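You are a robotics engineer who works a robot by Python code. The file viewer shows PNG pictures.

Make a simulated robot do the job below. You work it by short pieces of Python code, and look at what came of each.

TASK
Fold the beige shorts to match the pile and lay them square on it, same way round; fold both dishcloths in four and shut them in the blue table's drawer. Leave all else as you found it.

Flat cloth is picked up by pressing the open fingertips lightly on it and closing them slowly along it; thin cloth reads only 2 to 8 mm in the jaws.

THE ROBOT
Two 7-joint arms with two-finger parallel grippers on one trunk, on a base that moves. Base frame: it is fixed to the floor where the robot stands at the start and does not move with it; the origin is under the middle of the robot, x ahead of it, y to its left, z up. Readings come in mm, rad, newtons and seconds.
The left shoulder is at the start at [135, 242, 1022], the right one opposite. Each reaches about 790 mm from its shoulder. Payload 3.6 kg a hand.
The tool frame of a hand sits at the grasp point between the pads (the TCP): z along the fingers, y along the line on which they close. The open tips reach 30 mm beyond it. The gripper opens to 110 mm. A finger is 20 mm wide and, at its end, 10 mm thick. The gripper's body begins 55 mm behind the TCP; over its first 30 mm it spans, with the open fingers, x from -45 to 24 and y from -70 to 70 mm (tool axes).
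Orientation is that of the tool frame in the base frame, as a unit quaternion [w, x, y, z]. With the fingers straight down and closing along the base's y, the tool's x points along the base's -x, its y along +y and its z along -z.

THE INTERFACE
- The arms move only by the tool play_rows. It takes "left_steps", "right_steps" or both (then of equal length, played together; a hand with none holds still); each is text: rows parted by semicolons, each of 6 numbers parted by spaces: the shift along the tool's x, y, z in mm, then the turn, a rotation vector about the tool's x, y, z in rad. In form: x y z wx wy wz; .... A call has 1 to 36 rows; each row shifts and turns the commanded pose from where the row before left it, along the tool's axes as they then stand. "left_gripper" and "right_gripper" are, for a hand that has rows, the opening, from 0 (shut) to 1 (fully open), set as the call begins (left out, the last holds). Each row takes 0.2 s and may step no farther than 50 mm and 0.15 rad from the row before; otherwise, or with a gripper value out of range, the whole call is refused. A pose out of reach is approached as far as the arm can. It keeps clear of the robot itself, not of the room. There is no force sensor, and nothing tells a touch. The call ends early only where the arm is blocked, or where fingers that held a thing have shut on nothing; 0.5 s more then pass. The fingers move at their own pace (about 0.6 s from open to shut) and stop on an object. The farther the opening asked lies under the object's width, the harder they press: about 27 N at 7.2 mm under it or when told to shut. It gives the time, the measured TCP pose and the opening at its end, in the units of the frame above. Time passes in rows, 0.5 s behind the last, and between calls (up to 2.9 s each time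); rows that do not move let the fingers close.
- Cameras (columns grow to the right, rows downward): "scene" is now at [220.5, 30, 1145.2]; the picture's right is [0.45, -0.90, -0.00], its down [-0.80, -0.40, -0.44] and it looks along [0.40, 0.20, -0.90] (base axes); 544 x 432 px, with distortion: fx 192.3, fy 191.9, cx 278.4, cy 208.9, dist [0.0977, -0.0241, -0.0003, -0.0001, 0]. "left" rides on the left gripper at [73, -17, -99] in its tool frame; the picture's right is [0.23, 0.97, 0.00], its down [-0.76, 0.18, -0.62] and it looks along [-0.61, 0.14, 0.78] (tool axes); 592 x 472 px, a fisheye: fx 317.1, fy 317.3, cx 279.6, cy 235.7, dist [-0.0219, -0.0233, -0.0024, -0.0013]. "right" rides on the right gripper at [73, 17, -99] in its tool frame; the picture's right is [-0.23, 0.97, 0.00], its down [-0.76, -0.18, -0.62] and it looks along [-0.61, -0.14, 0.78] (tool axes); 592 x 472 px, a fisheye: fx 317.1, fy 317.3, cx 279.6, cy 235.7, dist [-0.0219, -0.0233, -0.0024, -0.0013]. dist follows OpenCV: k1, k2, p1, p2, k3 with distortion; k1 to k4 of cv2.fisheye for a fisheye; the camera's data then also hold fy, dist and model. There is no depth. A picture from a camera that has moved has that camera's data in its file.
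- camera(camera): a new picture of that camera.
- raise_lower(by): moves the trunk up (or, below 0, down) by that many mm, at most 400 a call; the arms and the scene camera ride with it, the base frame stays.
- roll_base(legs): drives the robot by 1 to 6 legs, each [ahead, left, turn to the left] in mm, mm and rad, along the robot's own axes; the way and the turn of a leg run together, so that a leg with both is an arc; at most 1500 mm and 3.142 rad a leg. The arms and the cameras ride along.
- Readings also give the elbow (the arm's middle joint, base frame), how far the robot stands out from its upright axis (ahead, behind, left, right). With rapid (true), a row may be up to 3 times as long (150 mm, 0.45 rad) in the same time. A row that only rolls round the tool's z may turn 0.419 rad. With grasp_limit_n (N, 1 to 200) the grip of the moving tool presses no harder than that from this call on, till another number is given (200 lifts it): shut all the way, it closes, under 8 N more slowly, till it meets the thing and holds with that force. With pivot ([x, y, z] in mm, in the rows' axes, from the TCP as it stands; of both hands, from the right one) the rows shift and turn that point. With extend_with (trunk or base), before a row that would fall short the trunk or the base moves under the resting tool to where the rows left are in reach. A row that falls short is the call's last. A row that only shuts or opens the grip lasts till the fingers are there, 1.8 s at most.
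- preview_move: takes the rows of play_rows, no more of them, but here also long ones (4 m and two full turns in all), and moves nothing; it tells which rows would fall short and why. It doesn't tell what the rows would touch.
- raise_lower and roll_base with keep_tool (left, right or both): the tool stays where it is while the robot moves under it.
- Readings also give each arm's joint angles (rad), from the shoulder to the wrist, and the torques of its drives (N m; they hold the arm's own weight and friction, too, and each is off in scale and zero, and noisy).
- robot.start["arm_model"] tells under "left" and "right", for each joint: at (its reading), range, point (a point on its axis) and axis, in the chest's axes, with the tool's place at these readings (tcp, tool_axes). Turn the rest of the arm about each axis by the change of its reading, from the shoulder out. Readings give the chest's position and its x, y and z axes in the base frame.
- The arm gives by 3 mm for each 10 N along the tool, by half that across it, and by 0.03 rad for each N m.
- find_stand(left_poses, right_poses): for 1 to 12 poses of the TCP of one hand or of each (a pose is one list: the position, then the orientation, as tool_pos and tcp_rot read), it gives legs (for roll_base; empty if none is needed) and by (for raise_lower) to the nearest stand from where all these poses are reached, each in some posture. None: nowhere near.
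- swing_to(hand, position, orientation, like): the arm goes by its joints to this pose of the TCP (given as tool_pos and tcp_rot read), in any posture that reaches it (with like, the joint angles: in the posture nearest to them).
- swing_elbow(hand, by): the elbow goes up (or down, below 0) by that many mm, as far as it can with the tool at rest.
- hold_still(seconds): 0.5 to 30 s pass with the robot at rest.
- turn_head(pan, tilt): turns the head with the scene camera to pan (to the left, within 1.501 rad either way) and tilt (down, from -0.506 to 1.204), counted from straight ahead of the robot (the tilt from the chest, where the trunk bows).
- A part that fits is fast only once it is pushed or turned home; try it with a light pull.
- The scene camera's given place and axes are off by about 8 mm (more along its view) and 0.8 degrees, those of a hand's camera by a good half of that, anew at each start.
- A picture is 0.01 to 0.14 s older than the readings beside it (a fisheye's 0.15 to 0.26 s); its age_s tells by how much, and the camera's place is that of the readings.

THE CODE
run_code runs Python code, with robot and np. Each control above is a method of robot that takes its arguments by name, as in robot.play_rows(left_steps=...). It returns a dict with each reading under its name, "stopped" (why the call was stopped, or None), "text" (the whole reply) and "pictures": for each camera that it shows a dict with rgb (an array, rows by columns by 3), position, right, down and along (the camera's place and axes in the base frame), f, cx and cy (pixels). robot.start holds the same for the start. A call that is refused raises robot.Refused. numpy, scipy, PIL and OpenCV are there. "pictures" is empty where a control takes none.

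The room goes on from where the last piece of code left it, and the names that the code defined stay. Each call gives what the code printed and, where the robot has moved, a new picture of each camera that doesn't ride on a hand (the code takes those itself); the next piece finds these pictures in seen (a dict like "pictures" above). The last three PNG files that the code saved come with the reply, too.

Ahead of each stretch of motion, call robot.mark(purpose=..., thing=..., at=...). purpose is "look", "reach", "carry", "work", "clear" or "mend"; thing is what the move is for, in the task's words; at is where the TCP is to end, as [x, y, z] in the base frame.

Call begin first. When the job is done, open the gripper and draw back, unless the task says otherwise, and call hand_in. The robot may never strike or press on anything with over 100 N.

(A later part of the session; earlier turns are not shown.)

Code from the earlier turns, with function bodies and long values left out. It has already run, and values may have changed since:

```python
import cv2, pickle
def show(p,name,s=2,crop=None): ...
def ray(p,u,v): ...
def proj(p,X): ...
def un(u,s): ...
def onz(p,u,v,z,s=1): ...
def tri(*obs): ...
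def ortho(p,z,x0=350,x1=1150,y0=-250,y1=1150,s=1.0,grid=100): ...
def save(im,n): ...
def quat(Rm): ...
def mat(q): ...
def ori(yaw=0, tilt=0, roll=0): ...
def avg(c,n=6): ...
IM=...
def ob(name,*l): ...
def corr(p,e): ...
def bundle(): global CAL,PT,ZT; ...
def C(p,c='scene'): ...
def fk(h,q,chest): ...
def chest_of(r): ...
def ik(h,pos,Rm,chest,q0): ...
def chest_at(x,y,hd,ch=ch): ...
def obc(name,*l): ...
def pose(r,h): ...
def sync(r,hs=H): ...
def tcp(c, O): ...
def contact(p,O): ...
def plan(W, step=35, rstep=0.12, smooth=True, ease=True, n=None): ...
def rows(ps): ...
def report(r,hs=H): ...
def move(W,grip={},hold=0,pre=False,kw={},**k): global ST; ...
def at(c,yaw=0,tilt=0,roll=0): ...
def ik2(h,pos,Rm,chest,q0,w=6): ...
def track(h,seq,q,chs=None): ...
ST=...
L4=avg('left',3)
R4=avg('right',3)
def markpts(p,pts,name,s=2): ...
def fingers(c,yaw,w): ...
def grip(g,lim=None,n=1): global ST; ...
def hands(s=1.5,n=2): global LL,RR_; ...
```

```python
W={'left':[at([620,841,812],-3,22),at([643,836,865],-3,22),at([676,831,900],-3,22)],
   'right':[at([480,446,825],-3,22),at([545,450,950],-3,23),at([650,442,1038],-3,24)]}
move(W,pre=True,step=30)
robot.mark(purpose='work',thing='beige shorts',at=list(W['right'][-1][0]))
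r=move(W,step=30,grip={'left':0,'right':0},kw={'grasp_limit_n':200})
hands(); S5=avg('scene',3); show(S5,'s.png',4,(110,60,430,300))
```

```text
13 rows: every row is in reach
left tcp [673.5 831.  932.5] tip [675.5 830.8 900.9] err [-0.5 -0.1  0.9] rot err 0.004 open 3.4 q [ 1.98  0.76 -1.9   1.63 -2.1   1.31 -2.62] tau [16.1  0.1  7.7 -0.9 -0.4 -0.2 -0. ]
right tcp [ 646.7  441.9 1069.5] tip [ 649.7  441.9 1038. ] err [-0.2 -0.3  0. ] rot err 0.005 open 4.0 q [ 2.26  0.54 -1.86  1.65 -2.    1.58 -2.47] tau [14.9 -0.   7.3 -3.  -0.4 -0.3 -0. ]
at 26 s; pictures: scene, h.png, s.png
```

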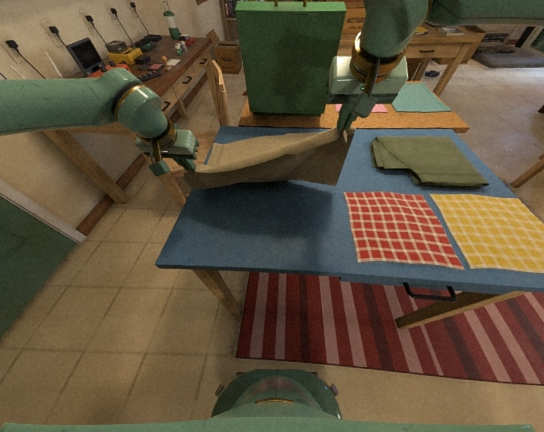

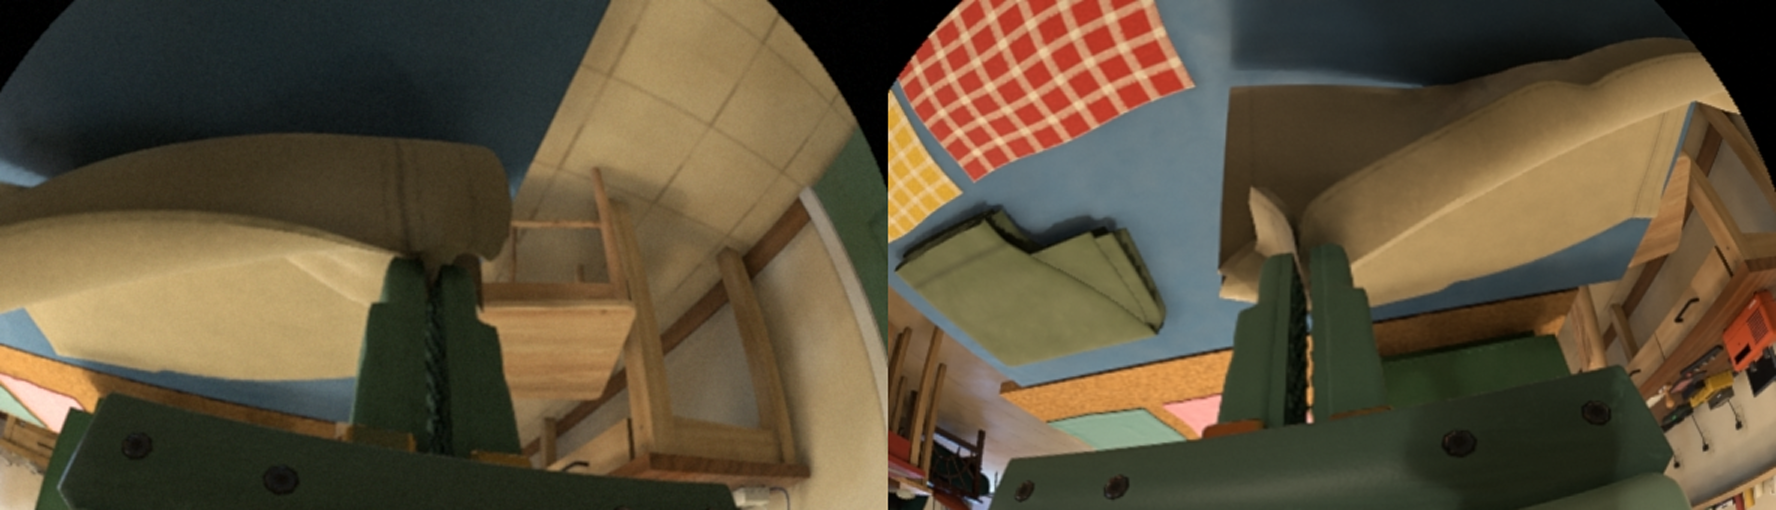

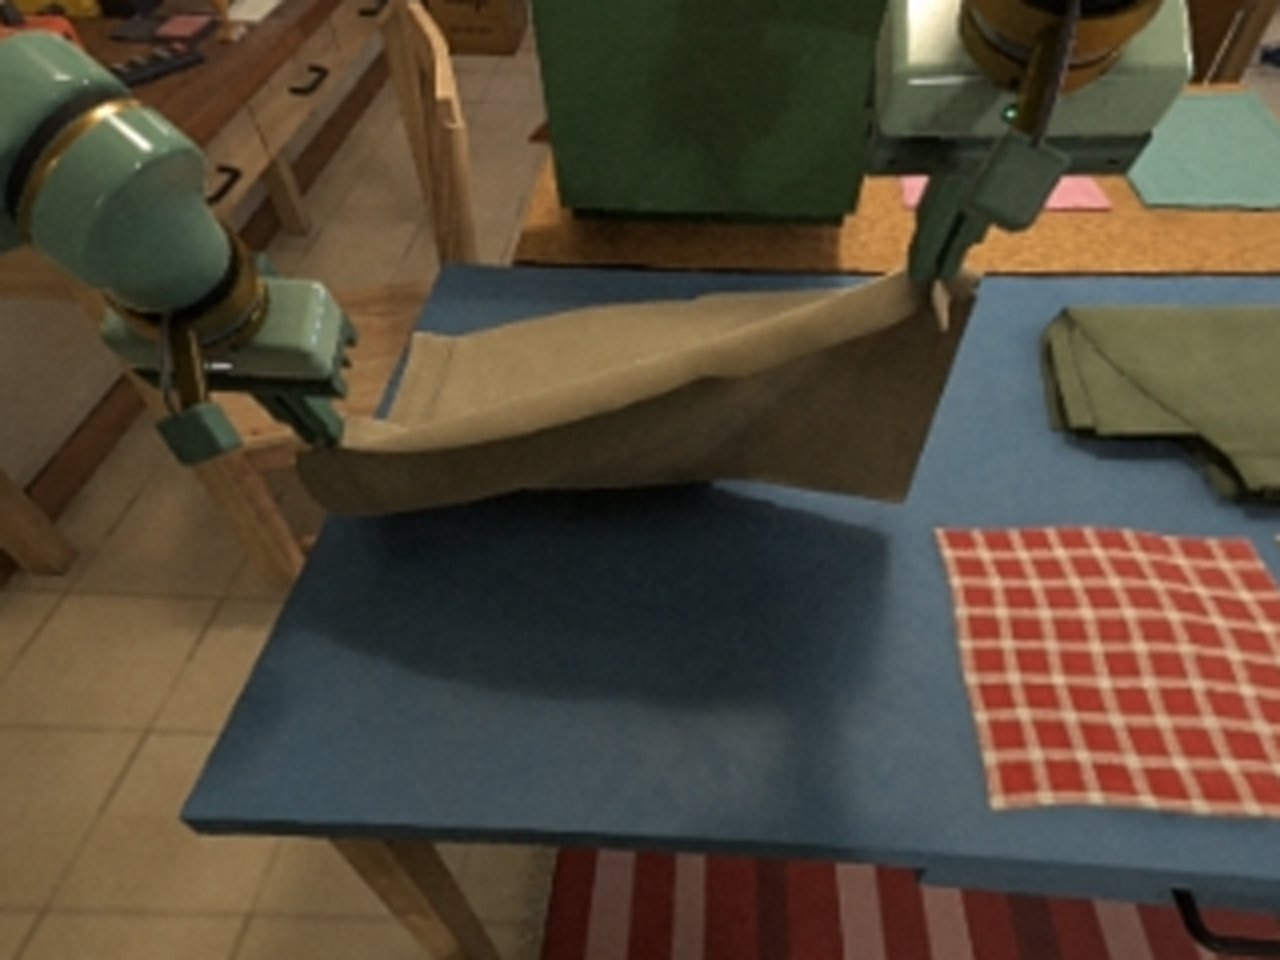

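```python
R5=avg('right',4); L5=LL
robot.mark(purpose='work',thing='beige shorts',at=[890,442,1069])
r=robot.roll_base(legs=[[243,0,0]]); ST=r; print(r['text']); sync(r)
hands(); S6=avg('scene',3); show(S6,'s.png',2.5)
```

```text
time_s: 29.7
left_tool_pos: [909.3, 829.4, 934.4]
left_tcp_rot: [0.192, 0.026, 0.981, -0.007]
left_opening: 3.4
left_joint angles: [1.937, 0.709, -1.901, 1.522, -2.063, 1.279, -2.674]
left_joint torques: [16.83, -0.36, 7.6, -1.18, -0.35, -0.22, -0.04]
left_elbow: [639.9, 1013.0, 1153.9]
right_tool_pos: [881.4, 439.6, 1071.5]
right_tcp_rot: [0.209, 0.026, 0.977, -0.005]
right_opening: 4.0
right_joint angles: [2.224, 0.506, -1.873, 1.56, -1.995, 1.553, -2.51]
right_joint torques: [15.71, -0.32, 7.12, -3.14, -0.31, -0.29, -0.02]
right_elbow: [645.0, 219.9, 1238.0]
trunk travel left (down, up): [-240.0, 523.0]
robot x, y, heading: [289.8, 593.4, -0.006]
stands out: [640.0, 280.0, 500.0, 440.0]
chest position: [342.3, 590.4, 1132.3]
chest axes: [[0.9824, -0.0057, -0.1865], [0.0058, 1.0, 0.0], [0.1865, -0.0011, 0.9825]]
head pan, tilt: [0.002, 0.899]
at 31 s; pictures: scene, h.png, s.png
```

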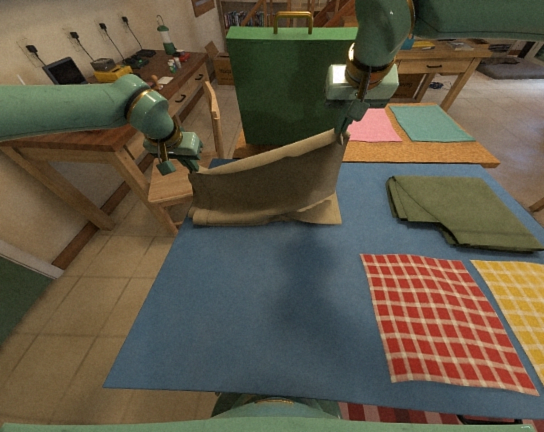

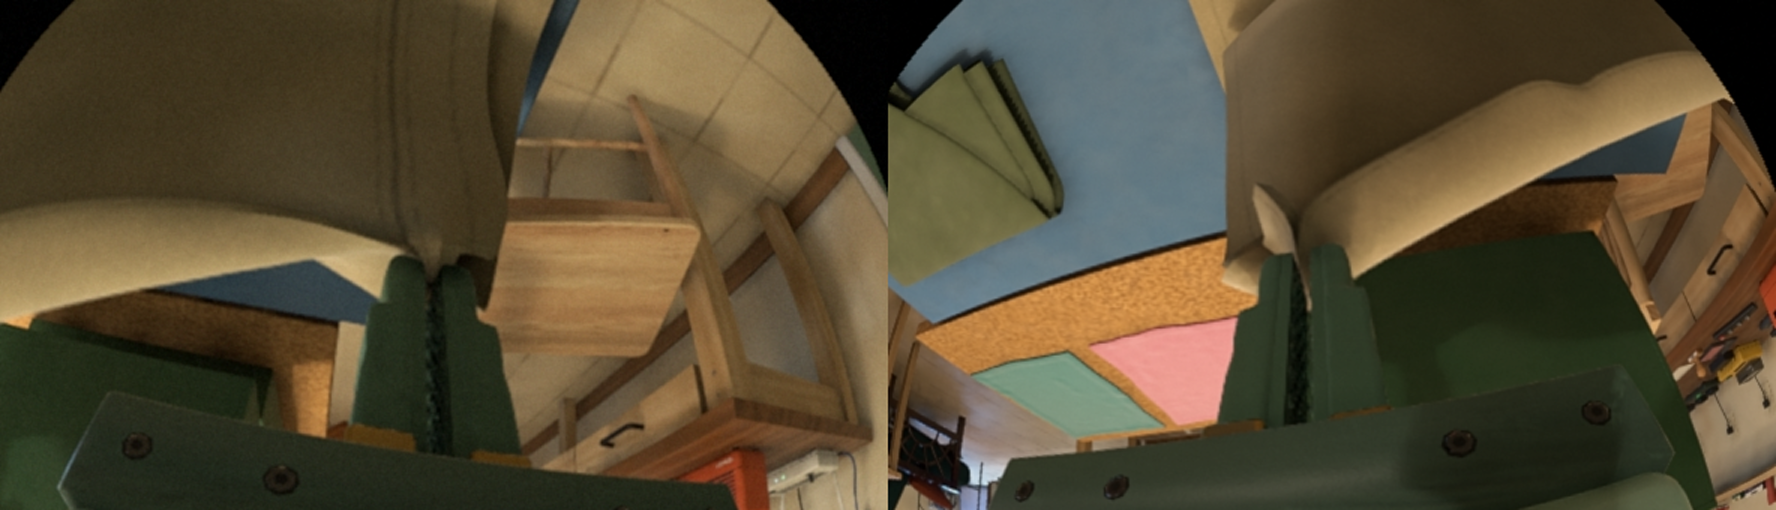

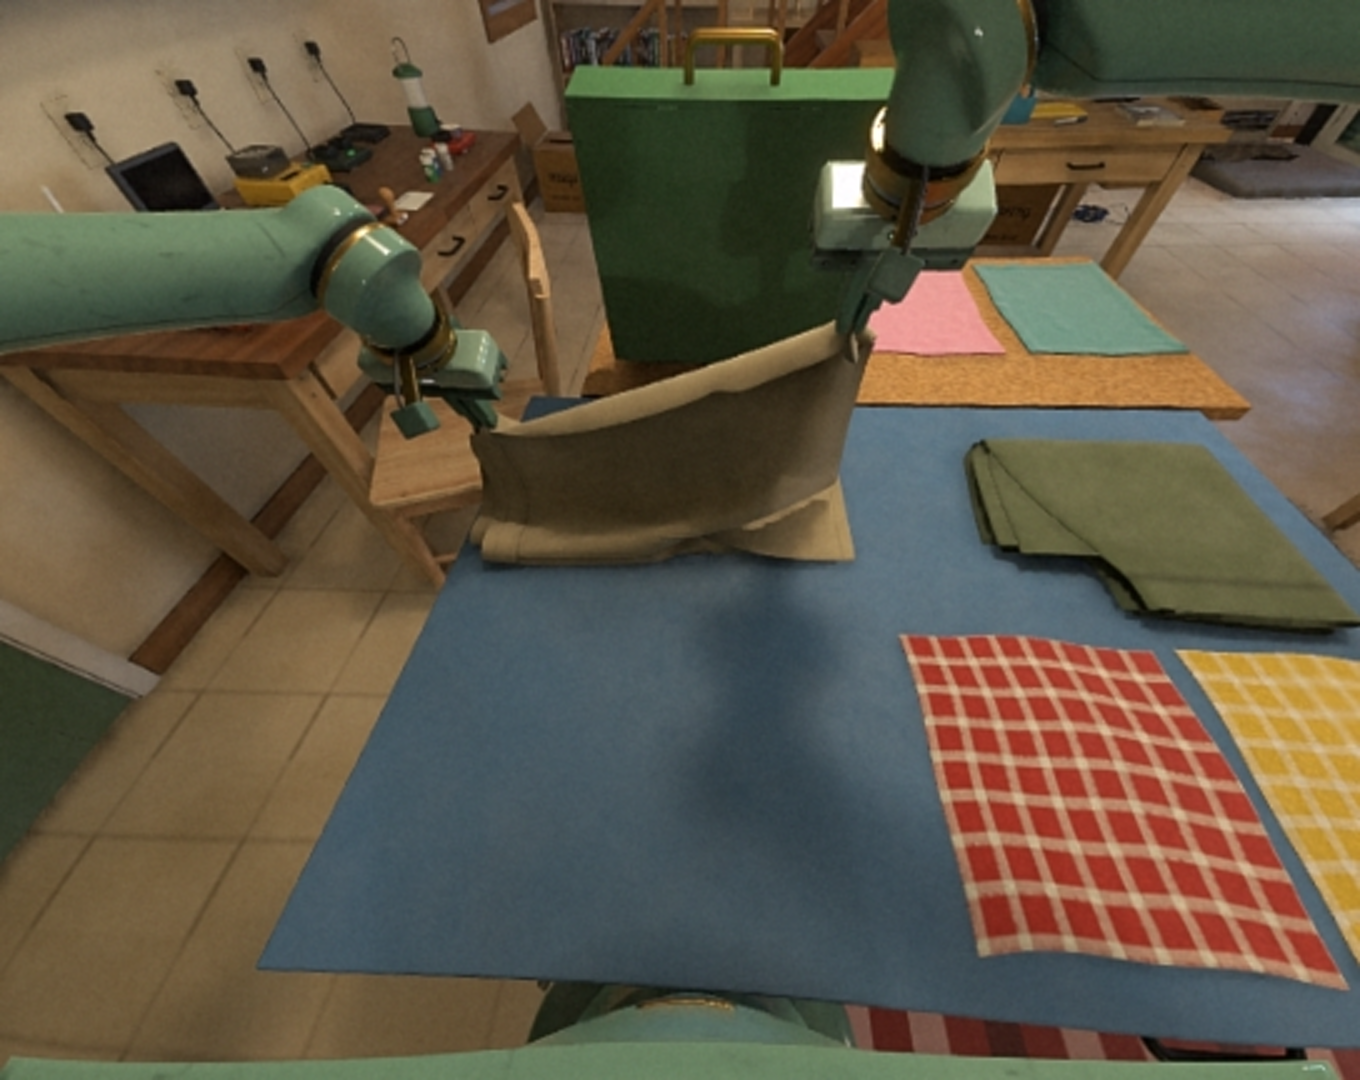

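```python
W={'left':[at([935,822,872],-3,24),at([955,815,825],-3,26)],
   'right':[at([975,430,950],-3,33),at([1035,422,835],-3,42)]}
move(W,pre=True,step=25)
c=chest_of(ST)
for t in (36,40,44):
    print(t,ik2('right',*at([1070,420,795],-3,t),c,ST['right_joint angles']))
```

```text
12 rows: every row is in reach
36 (array([ 1.534, -0.017, -1.836,  0.25 , -1.873,  0.795, -2.864]), np.float64(8.793831980294872))
40 (array([ 1.537,  0.021, -1.877,  0.342, -1.945,  0.732, -2.711]), np.float64(1.8225390839235898))
44 (array([ 1.559,  0.097, -1.941,  0.528, -2.114,  0.674, -2.436]), np.float64(0.21239117887165257))
at 31 s; pictures: scene
```

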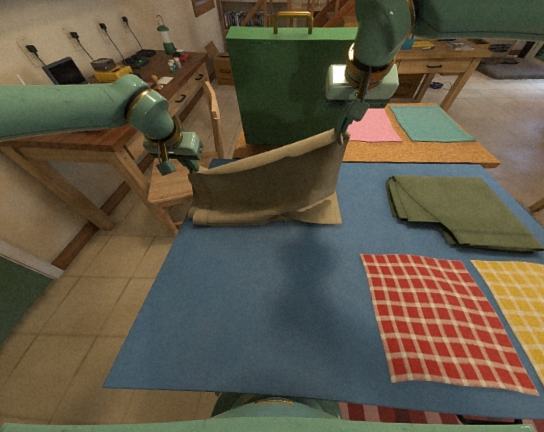

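```python
W={'left':[at([935,822,872],-3,24),at([955,815,825],-3,25)],
   'right':[at([975,430,950],-3,32),at([1035,422,835],-3,38)]}
robot.mark(purpose='work',thing='beige shorts',at=list(W['right'][-1][0]))
r=move(W,step=25); print(r['chest position'],r['robot x, y, heading'])
hands(); S7=avg('scene',4); show(S7,'s.png',5,(140,110,400,260))
save(ortho(C(S7),790,x0=700,x1=1180,y0=300,y1=950,s=2,grid=50),'o.png')
```

```text
left tcp [953.7 814.8 854. ] tip [957.4 814.7 822.6] err [ 2.3 -0.4 -2.4] rot err 0.005 open 3.4 q [ 1.74  0.56 -1.88  1.25 -2.1   1.08 -2.64] tau [18.5  0.3  7.  -0.4 -0.3 -0.3 -0. ]
right tcp [1027.6  422.5  863.6] tip [1038.4  421.9  833.9] err [ 3.2 -0.1 -1.2] rot err 0.008 open 3.8 q [ 1.68  0.26 -1.89  0.88 -2.22  0.92 -2.41] tau [18.  -0.   5.3 -2.2 -0.3 -0.4  0. ]
[342.2, 590.6, 1132.3] [289.7, 593.4, -0.006]
at 34 s; pictures: scene, h.png, s.png, o.png
```

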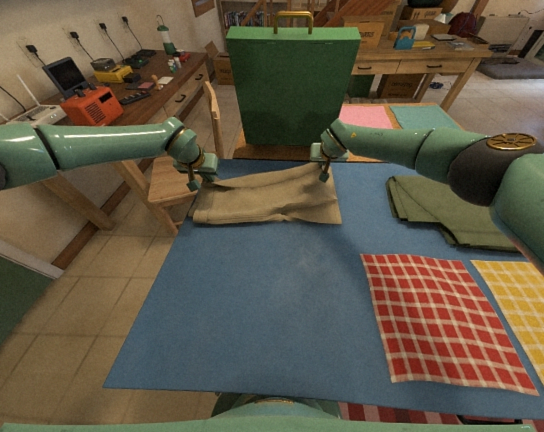

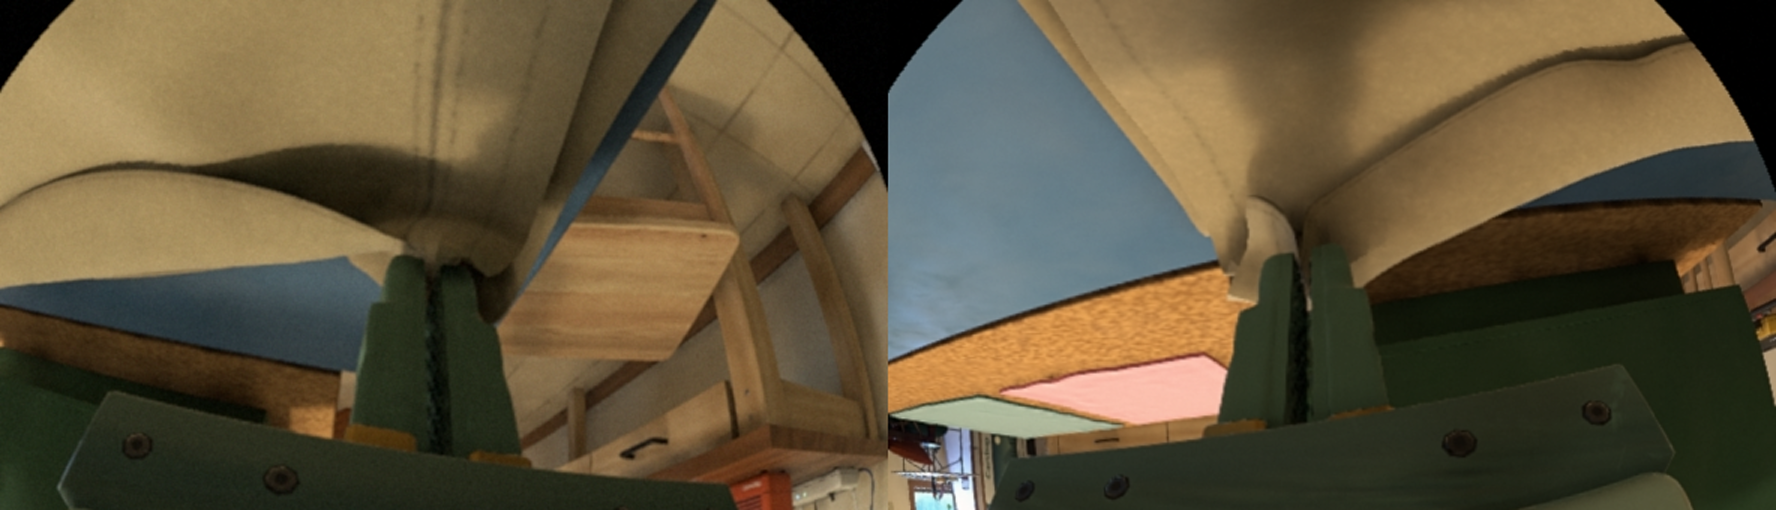

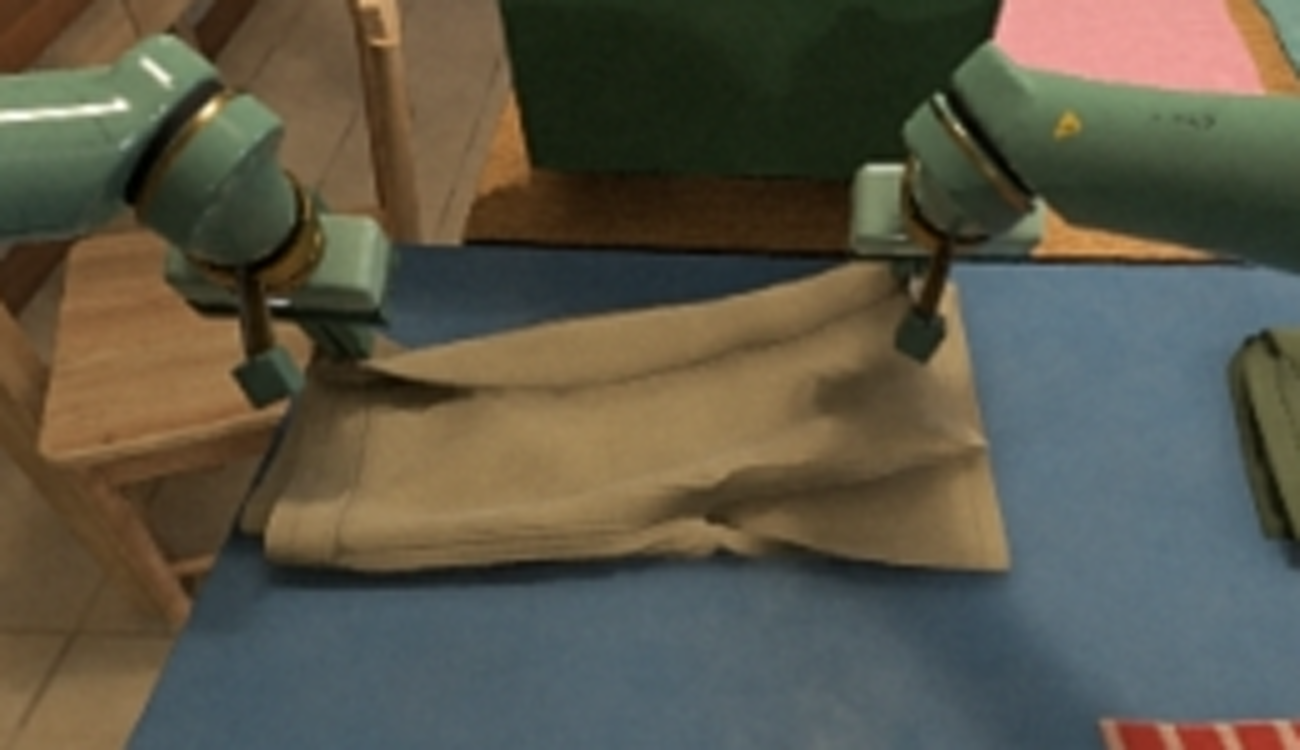

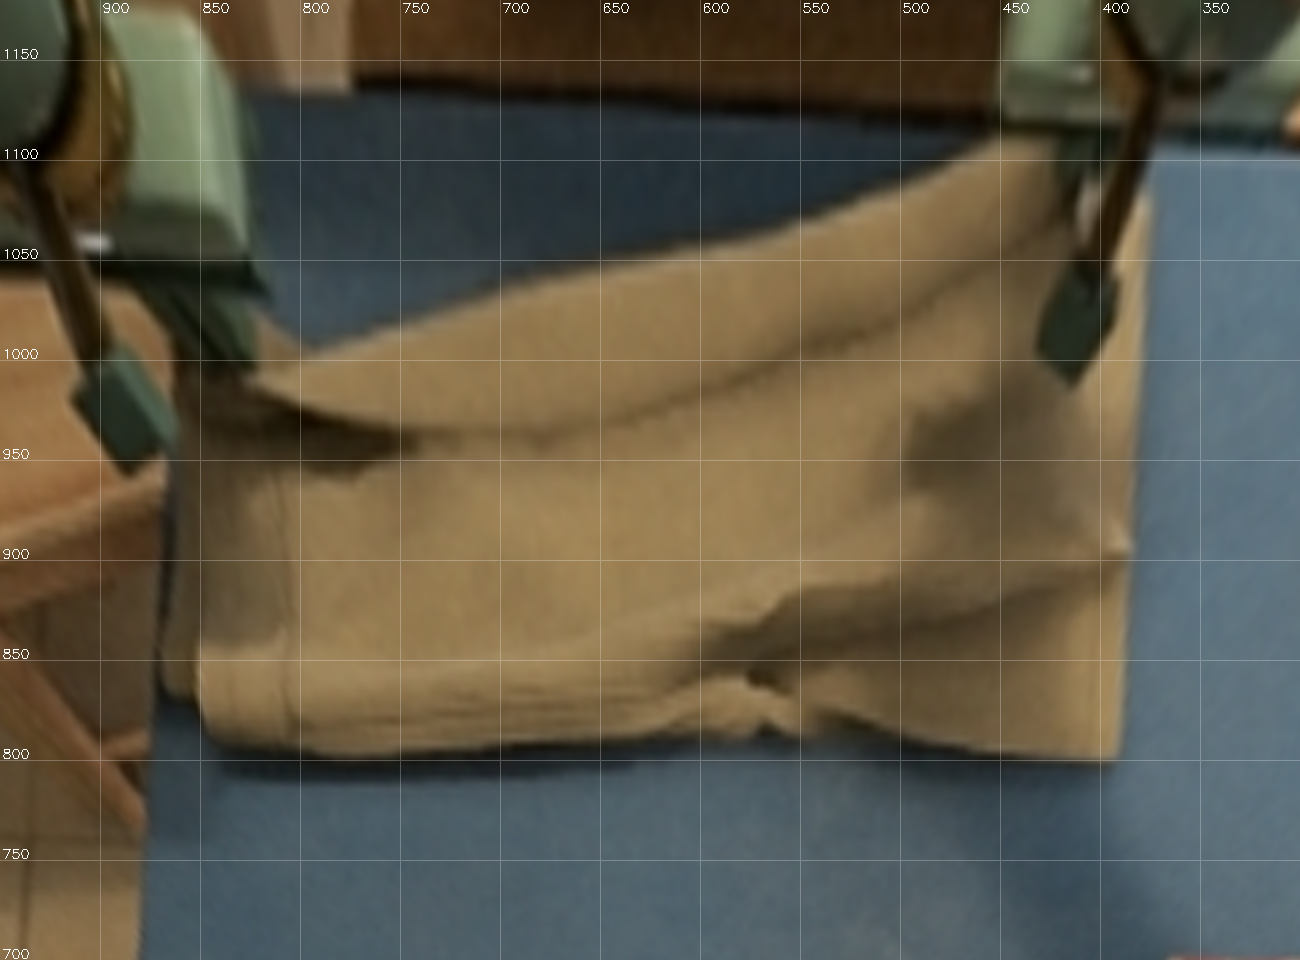

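```python
S7=avg('scene',14); show(S7,'s.png',11,(250,150,360,235))
show(avg('right',4),'r.png',2.5,(0,0,592,300))
show(S6,'t.png',11,(250,150,360,235))
```

```text
at 34 s; pictures: s.png, r.png, t.png
```

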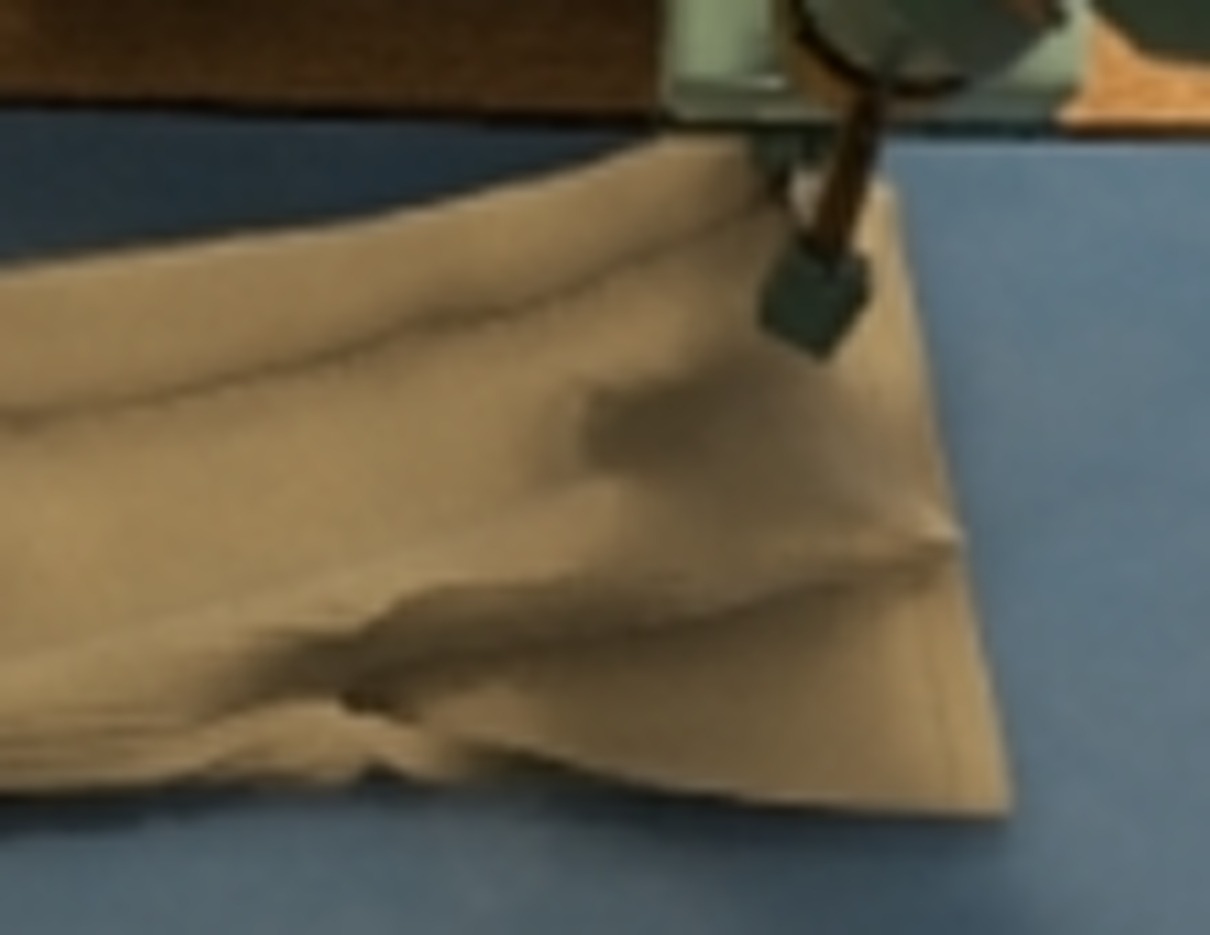

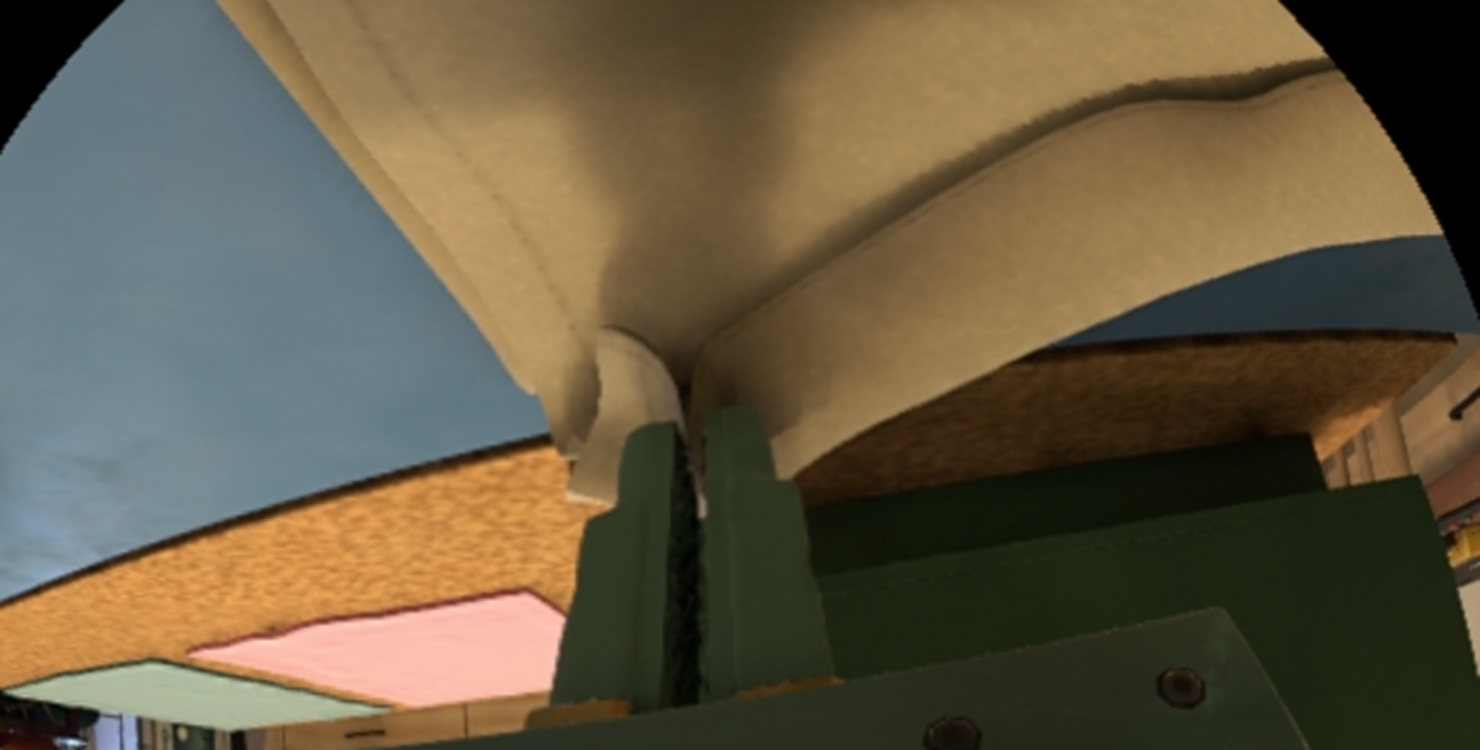

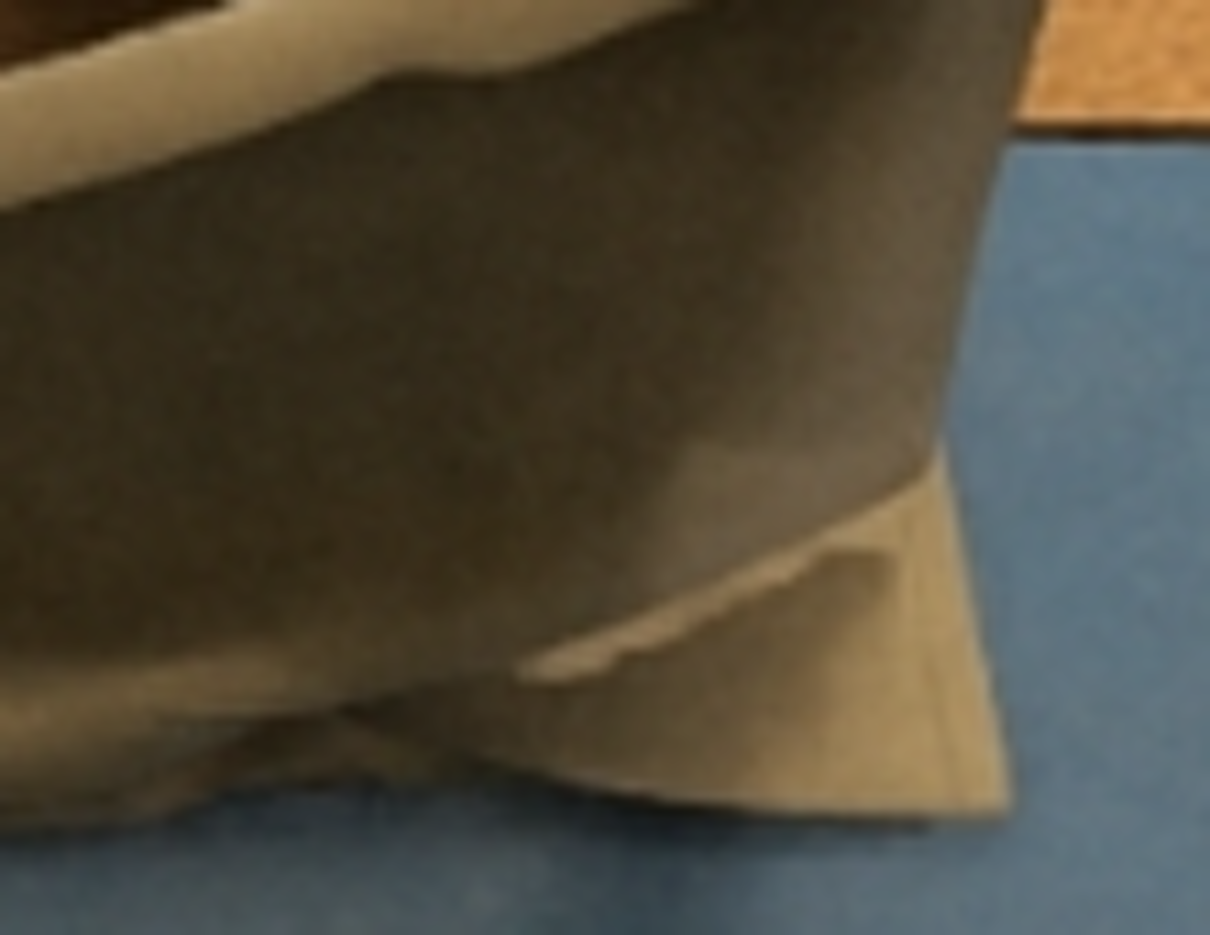

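```python
print(tri((C(S5),903+110*4,503+60*4,4),(C(R5,'right'),1230-888,87,1.5)))
print('hand at 650,442,1038')
print('pile',[tri((C(S6),*a,2.5),(C(R5,'right'),b[0]-888,b[1],1.5)) for a,b in [((985,441),(1160,332)),((1205,445),(1008,366)),((1019,553),(1091,234)),((1000,547),(1113,228)),((983,541),(1127,226))]])
show(R5,'r.png',5,(0,110,220,270))
```

```text
(array([702. , 396.6, 815.9]), [0.6, 0.6])
hand at 650,442,1038
pile [(array([960.1, 200.7, 835.6]), [2.1, 2.1]), (array([ 978. , -102.9,  807.2]), [0.1, 0.1]), (array([766.4, 242.5, 850.1]), [2.1, 2.1]), (array([780.2, 253.5, 839.5]), [0.8, 0.8]), (array([825.5, 232.7, 790.7]), [1.8, 1.8])]
at 34 s; pictures: r.png
```

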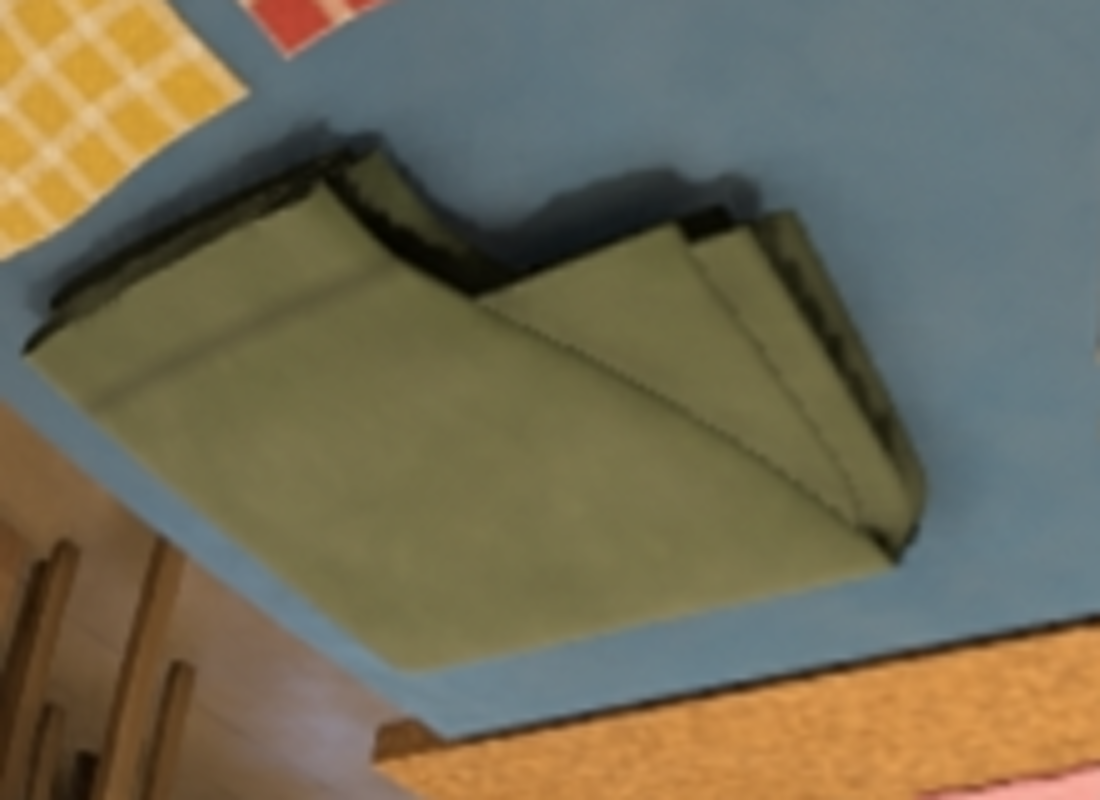

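```python
W={'left':[at([905,822,880],-3,23),at([835,828,912],-3,18),at([775,830,915],-3,12)],
   'right':[at([965,428,940],-3,30),at([850,434,1020],-3,20),at([745,436,1022],-3,12)]}
move(W,pre=True,step=30)
robot.mark(purpose='mend',thing='beige shorts',at=list(W['right'][-1][0]))
r=move(W,step=30); print(r['chest position'])
hands(); S8=avg('scene',4); show(S8,'s.png',5,(140,100,400,270))
```

```text
14 rows: every row is in reach
left tcp [781.9 829.8 944.4] tip [778.4 829.9 913. ] err [ 3.4 -0.  -2. ] rot err 0.003 open 3.4 q [ 2.06  0.91 -1.95  1.98 -2.06  1.49 -2.56] tau [13.9 -1.6  7.6 -0.8 -0.1 -0.1 -0. ]
right tcp [ 751.4  436.6 1051. ] tip [ 748.1  436.7 1019.6] err [ 2.9  0.8 -2.4] rot err 0.007 open 3.8 q [ 2.3   0.66 -1.86  1.98 -1.88  1.68 -2.34] tau [13.  -0.5  7.  -3.1 -0.1 -0.1 -0.1]
[341.9, 590.5, 1132.3]
at 39 s; pictures: scene, h.png, s.png
```

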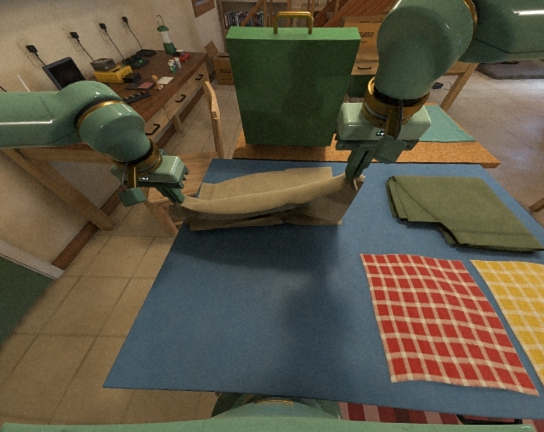

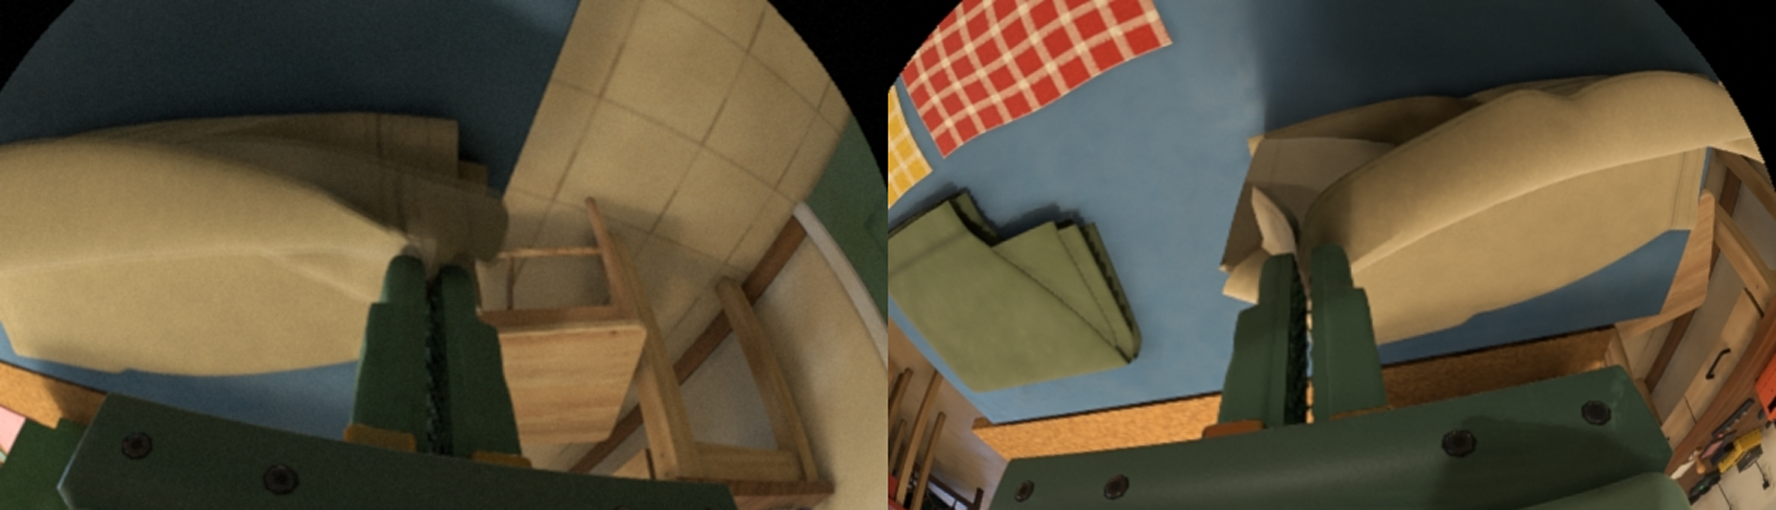

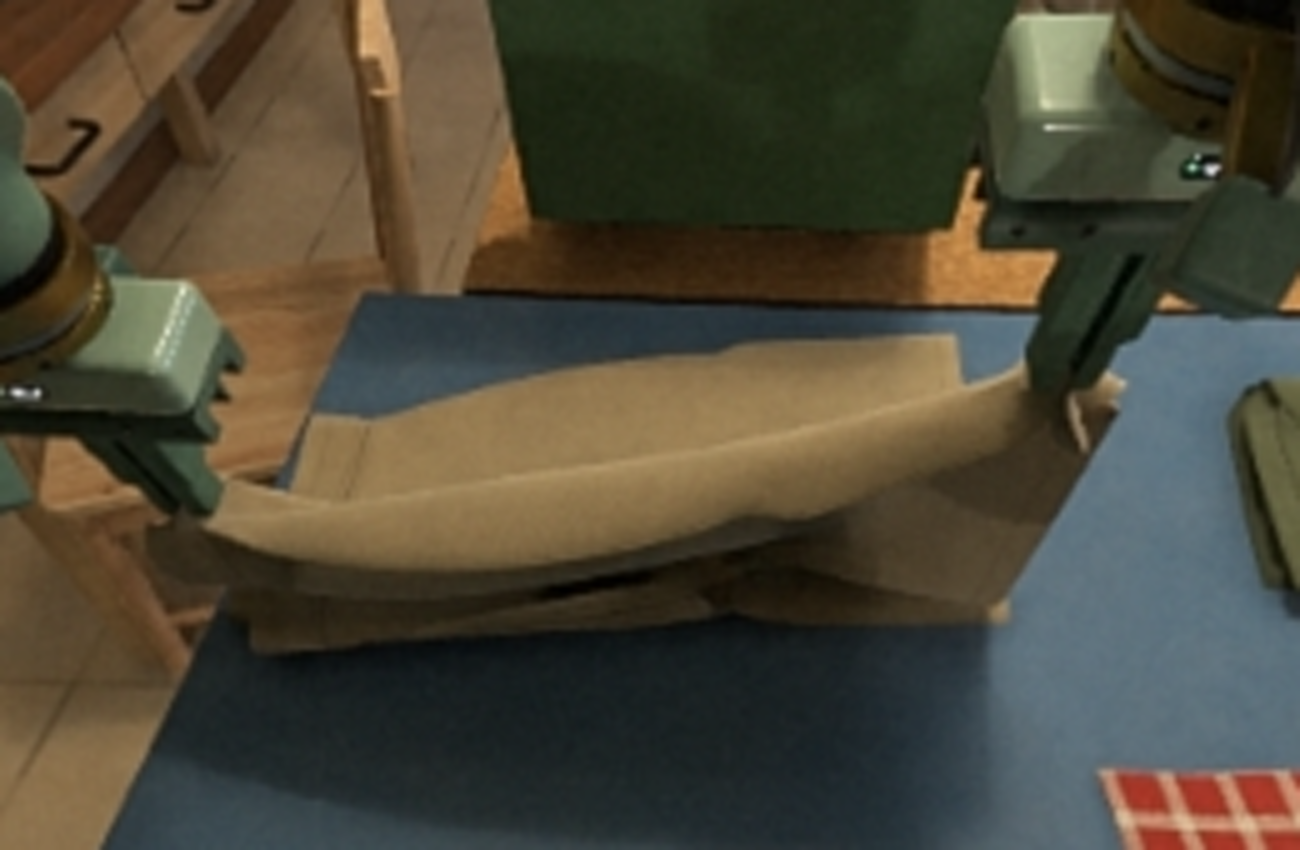

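```python
print(tri((C(S8),990+140*5,612+100*5,5),(C(RR_,'right'),1262-888,138,1.5)),tri((C(S8),1008+140*5,622+100*5,5),(C(RR_,'right'),1248-888,138,1.5)))
print('far hem',onz(C(S8),953+700,336+500,787,5),'far waist',onz(C(S8),313+700,416+500,790,5),'loop',onz(C(S8),250+700,652+500,788,5))
show(S8,'s.png',11,(250,160,370,240))
```

```text
(array([803.7, 402. , 791.7]), [1.1, 1.1]) (array([804.1, 389.1, 781.3]), [0.4, 0.4])
far hem [1081.179  375.232  787.   ] far waist [986.199 859.545 790.   ] loop [781.489 846.413 788.   ]
at 39 s; pictures: s.png
```

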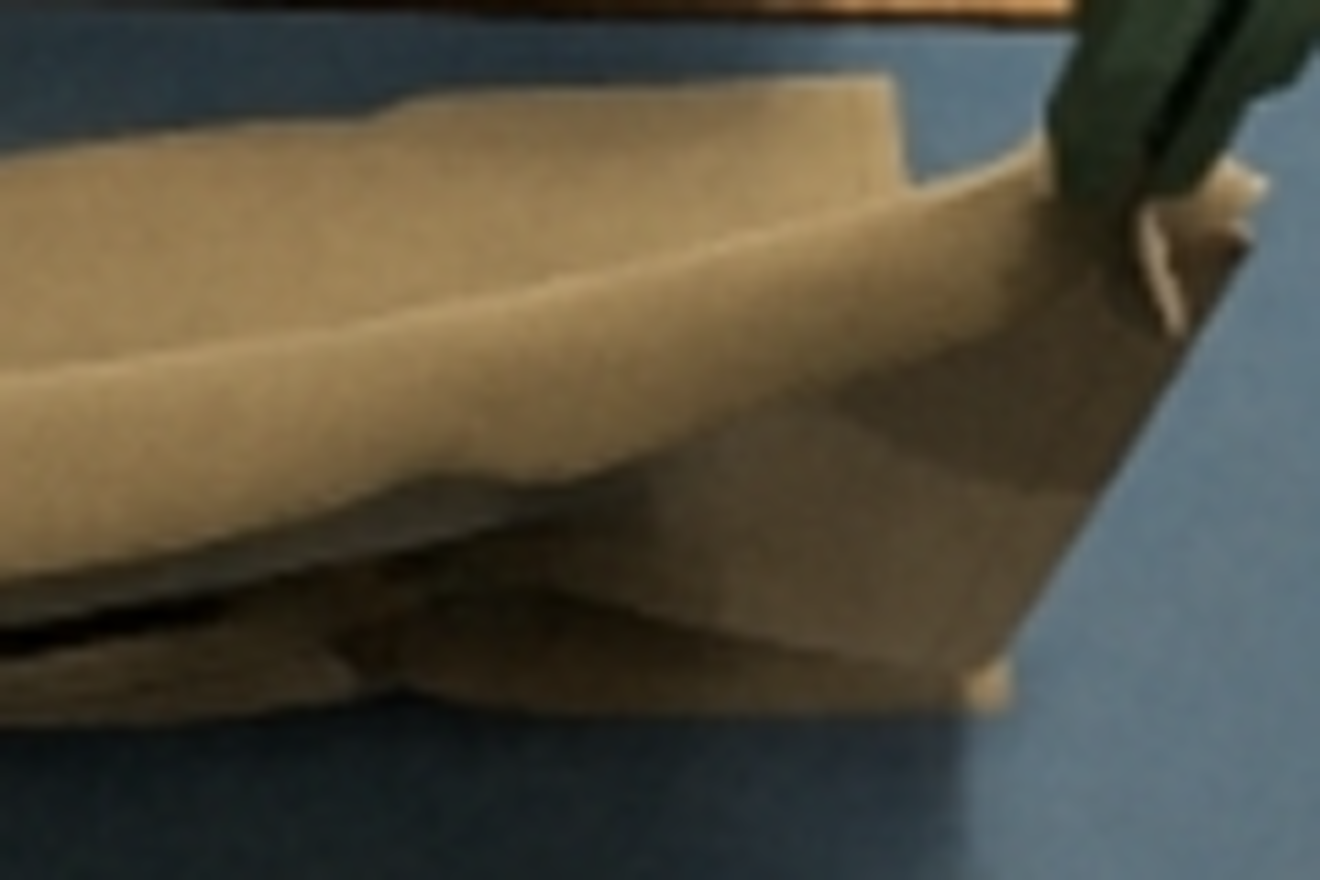

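```python
W={'left':[at([805,830,905],-3,12),at([835,830,888],-3,12),at([870,829,862],-3,12),at([895,828,838],-3,13),at([912,827,822],-3,14)],
   'right':[at([795,432,1010],-3,12),at([835,430,978],-3,14),at([885,428,925],-3,17),at([930,425,870],-3,20),at([962,422,832],-3,22)]}
move(W,pre=True,step=25)
robot.mark(purpose='work',thing='beige shorts',at=list(W['right'][-1][0]))
r=move(W,step=25)
hands(); S9=avg('scene',6); show(S9,'s.png',6,(160,130,380,250))
save(ortho(C(S9),792,x0=700,x1=1180,y0=300,y1=950,s=2,grid=50),'o.png')
```

```text
14 rows: every row is in reach
left tcp [917.5 826.9 850.3] tip [915.2 827.  818.8] err [ 3.1  0.  -3.2] rot err 0.005 open 3.4 q [ 1.76  0.59 -1.91  1.28 -1.98  1.24 -2.79] tau [18.   0.   7.1 -0.7 -0.1 -0.2 -0. ]
right tcp [963.3 424.  862.1] tip [965.4 423.9 830.5] err [ 3.3  1.9 -1.5] rot err 0.005 open 3.8 q [ 1.77  0.34 -1.93  1.08 -2.03  1.17 -2.56] tau [18.   0.7  6.  -2.  -0.1 -0.2 -0.1]
at 43 s; pictures: scene, h.png, s.png, o.png
```

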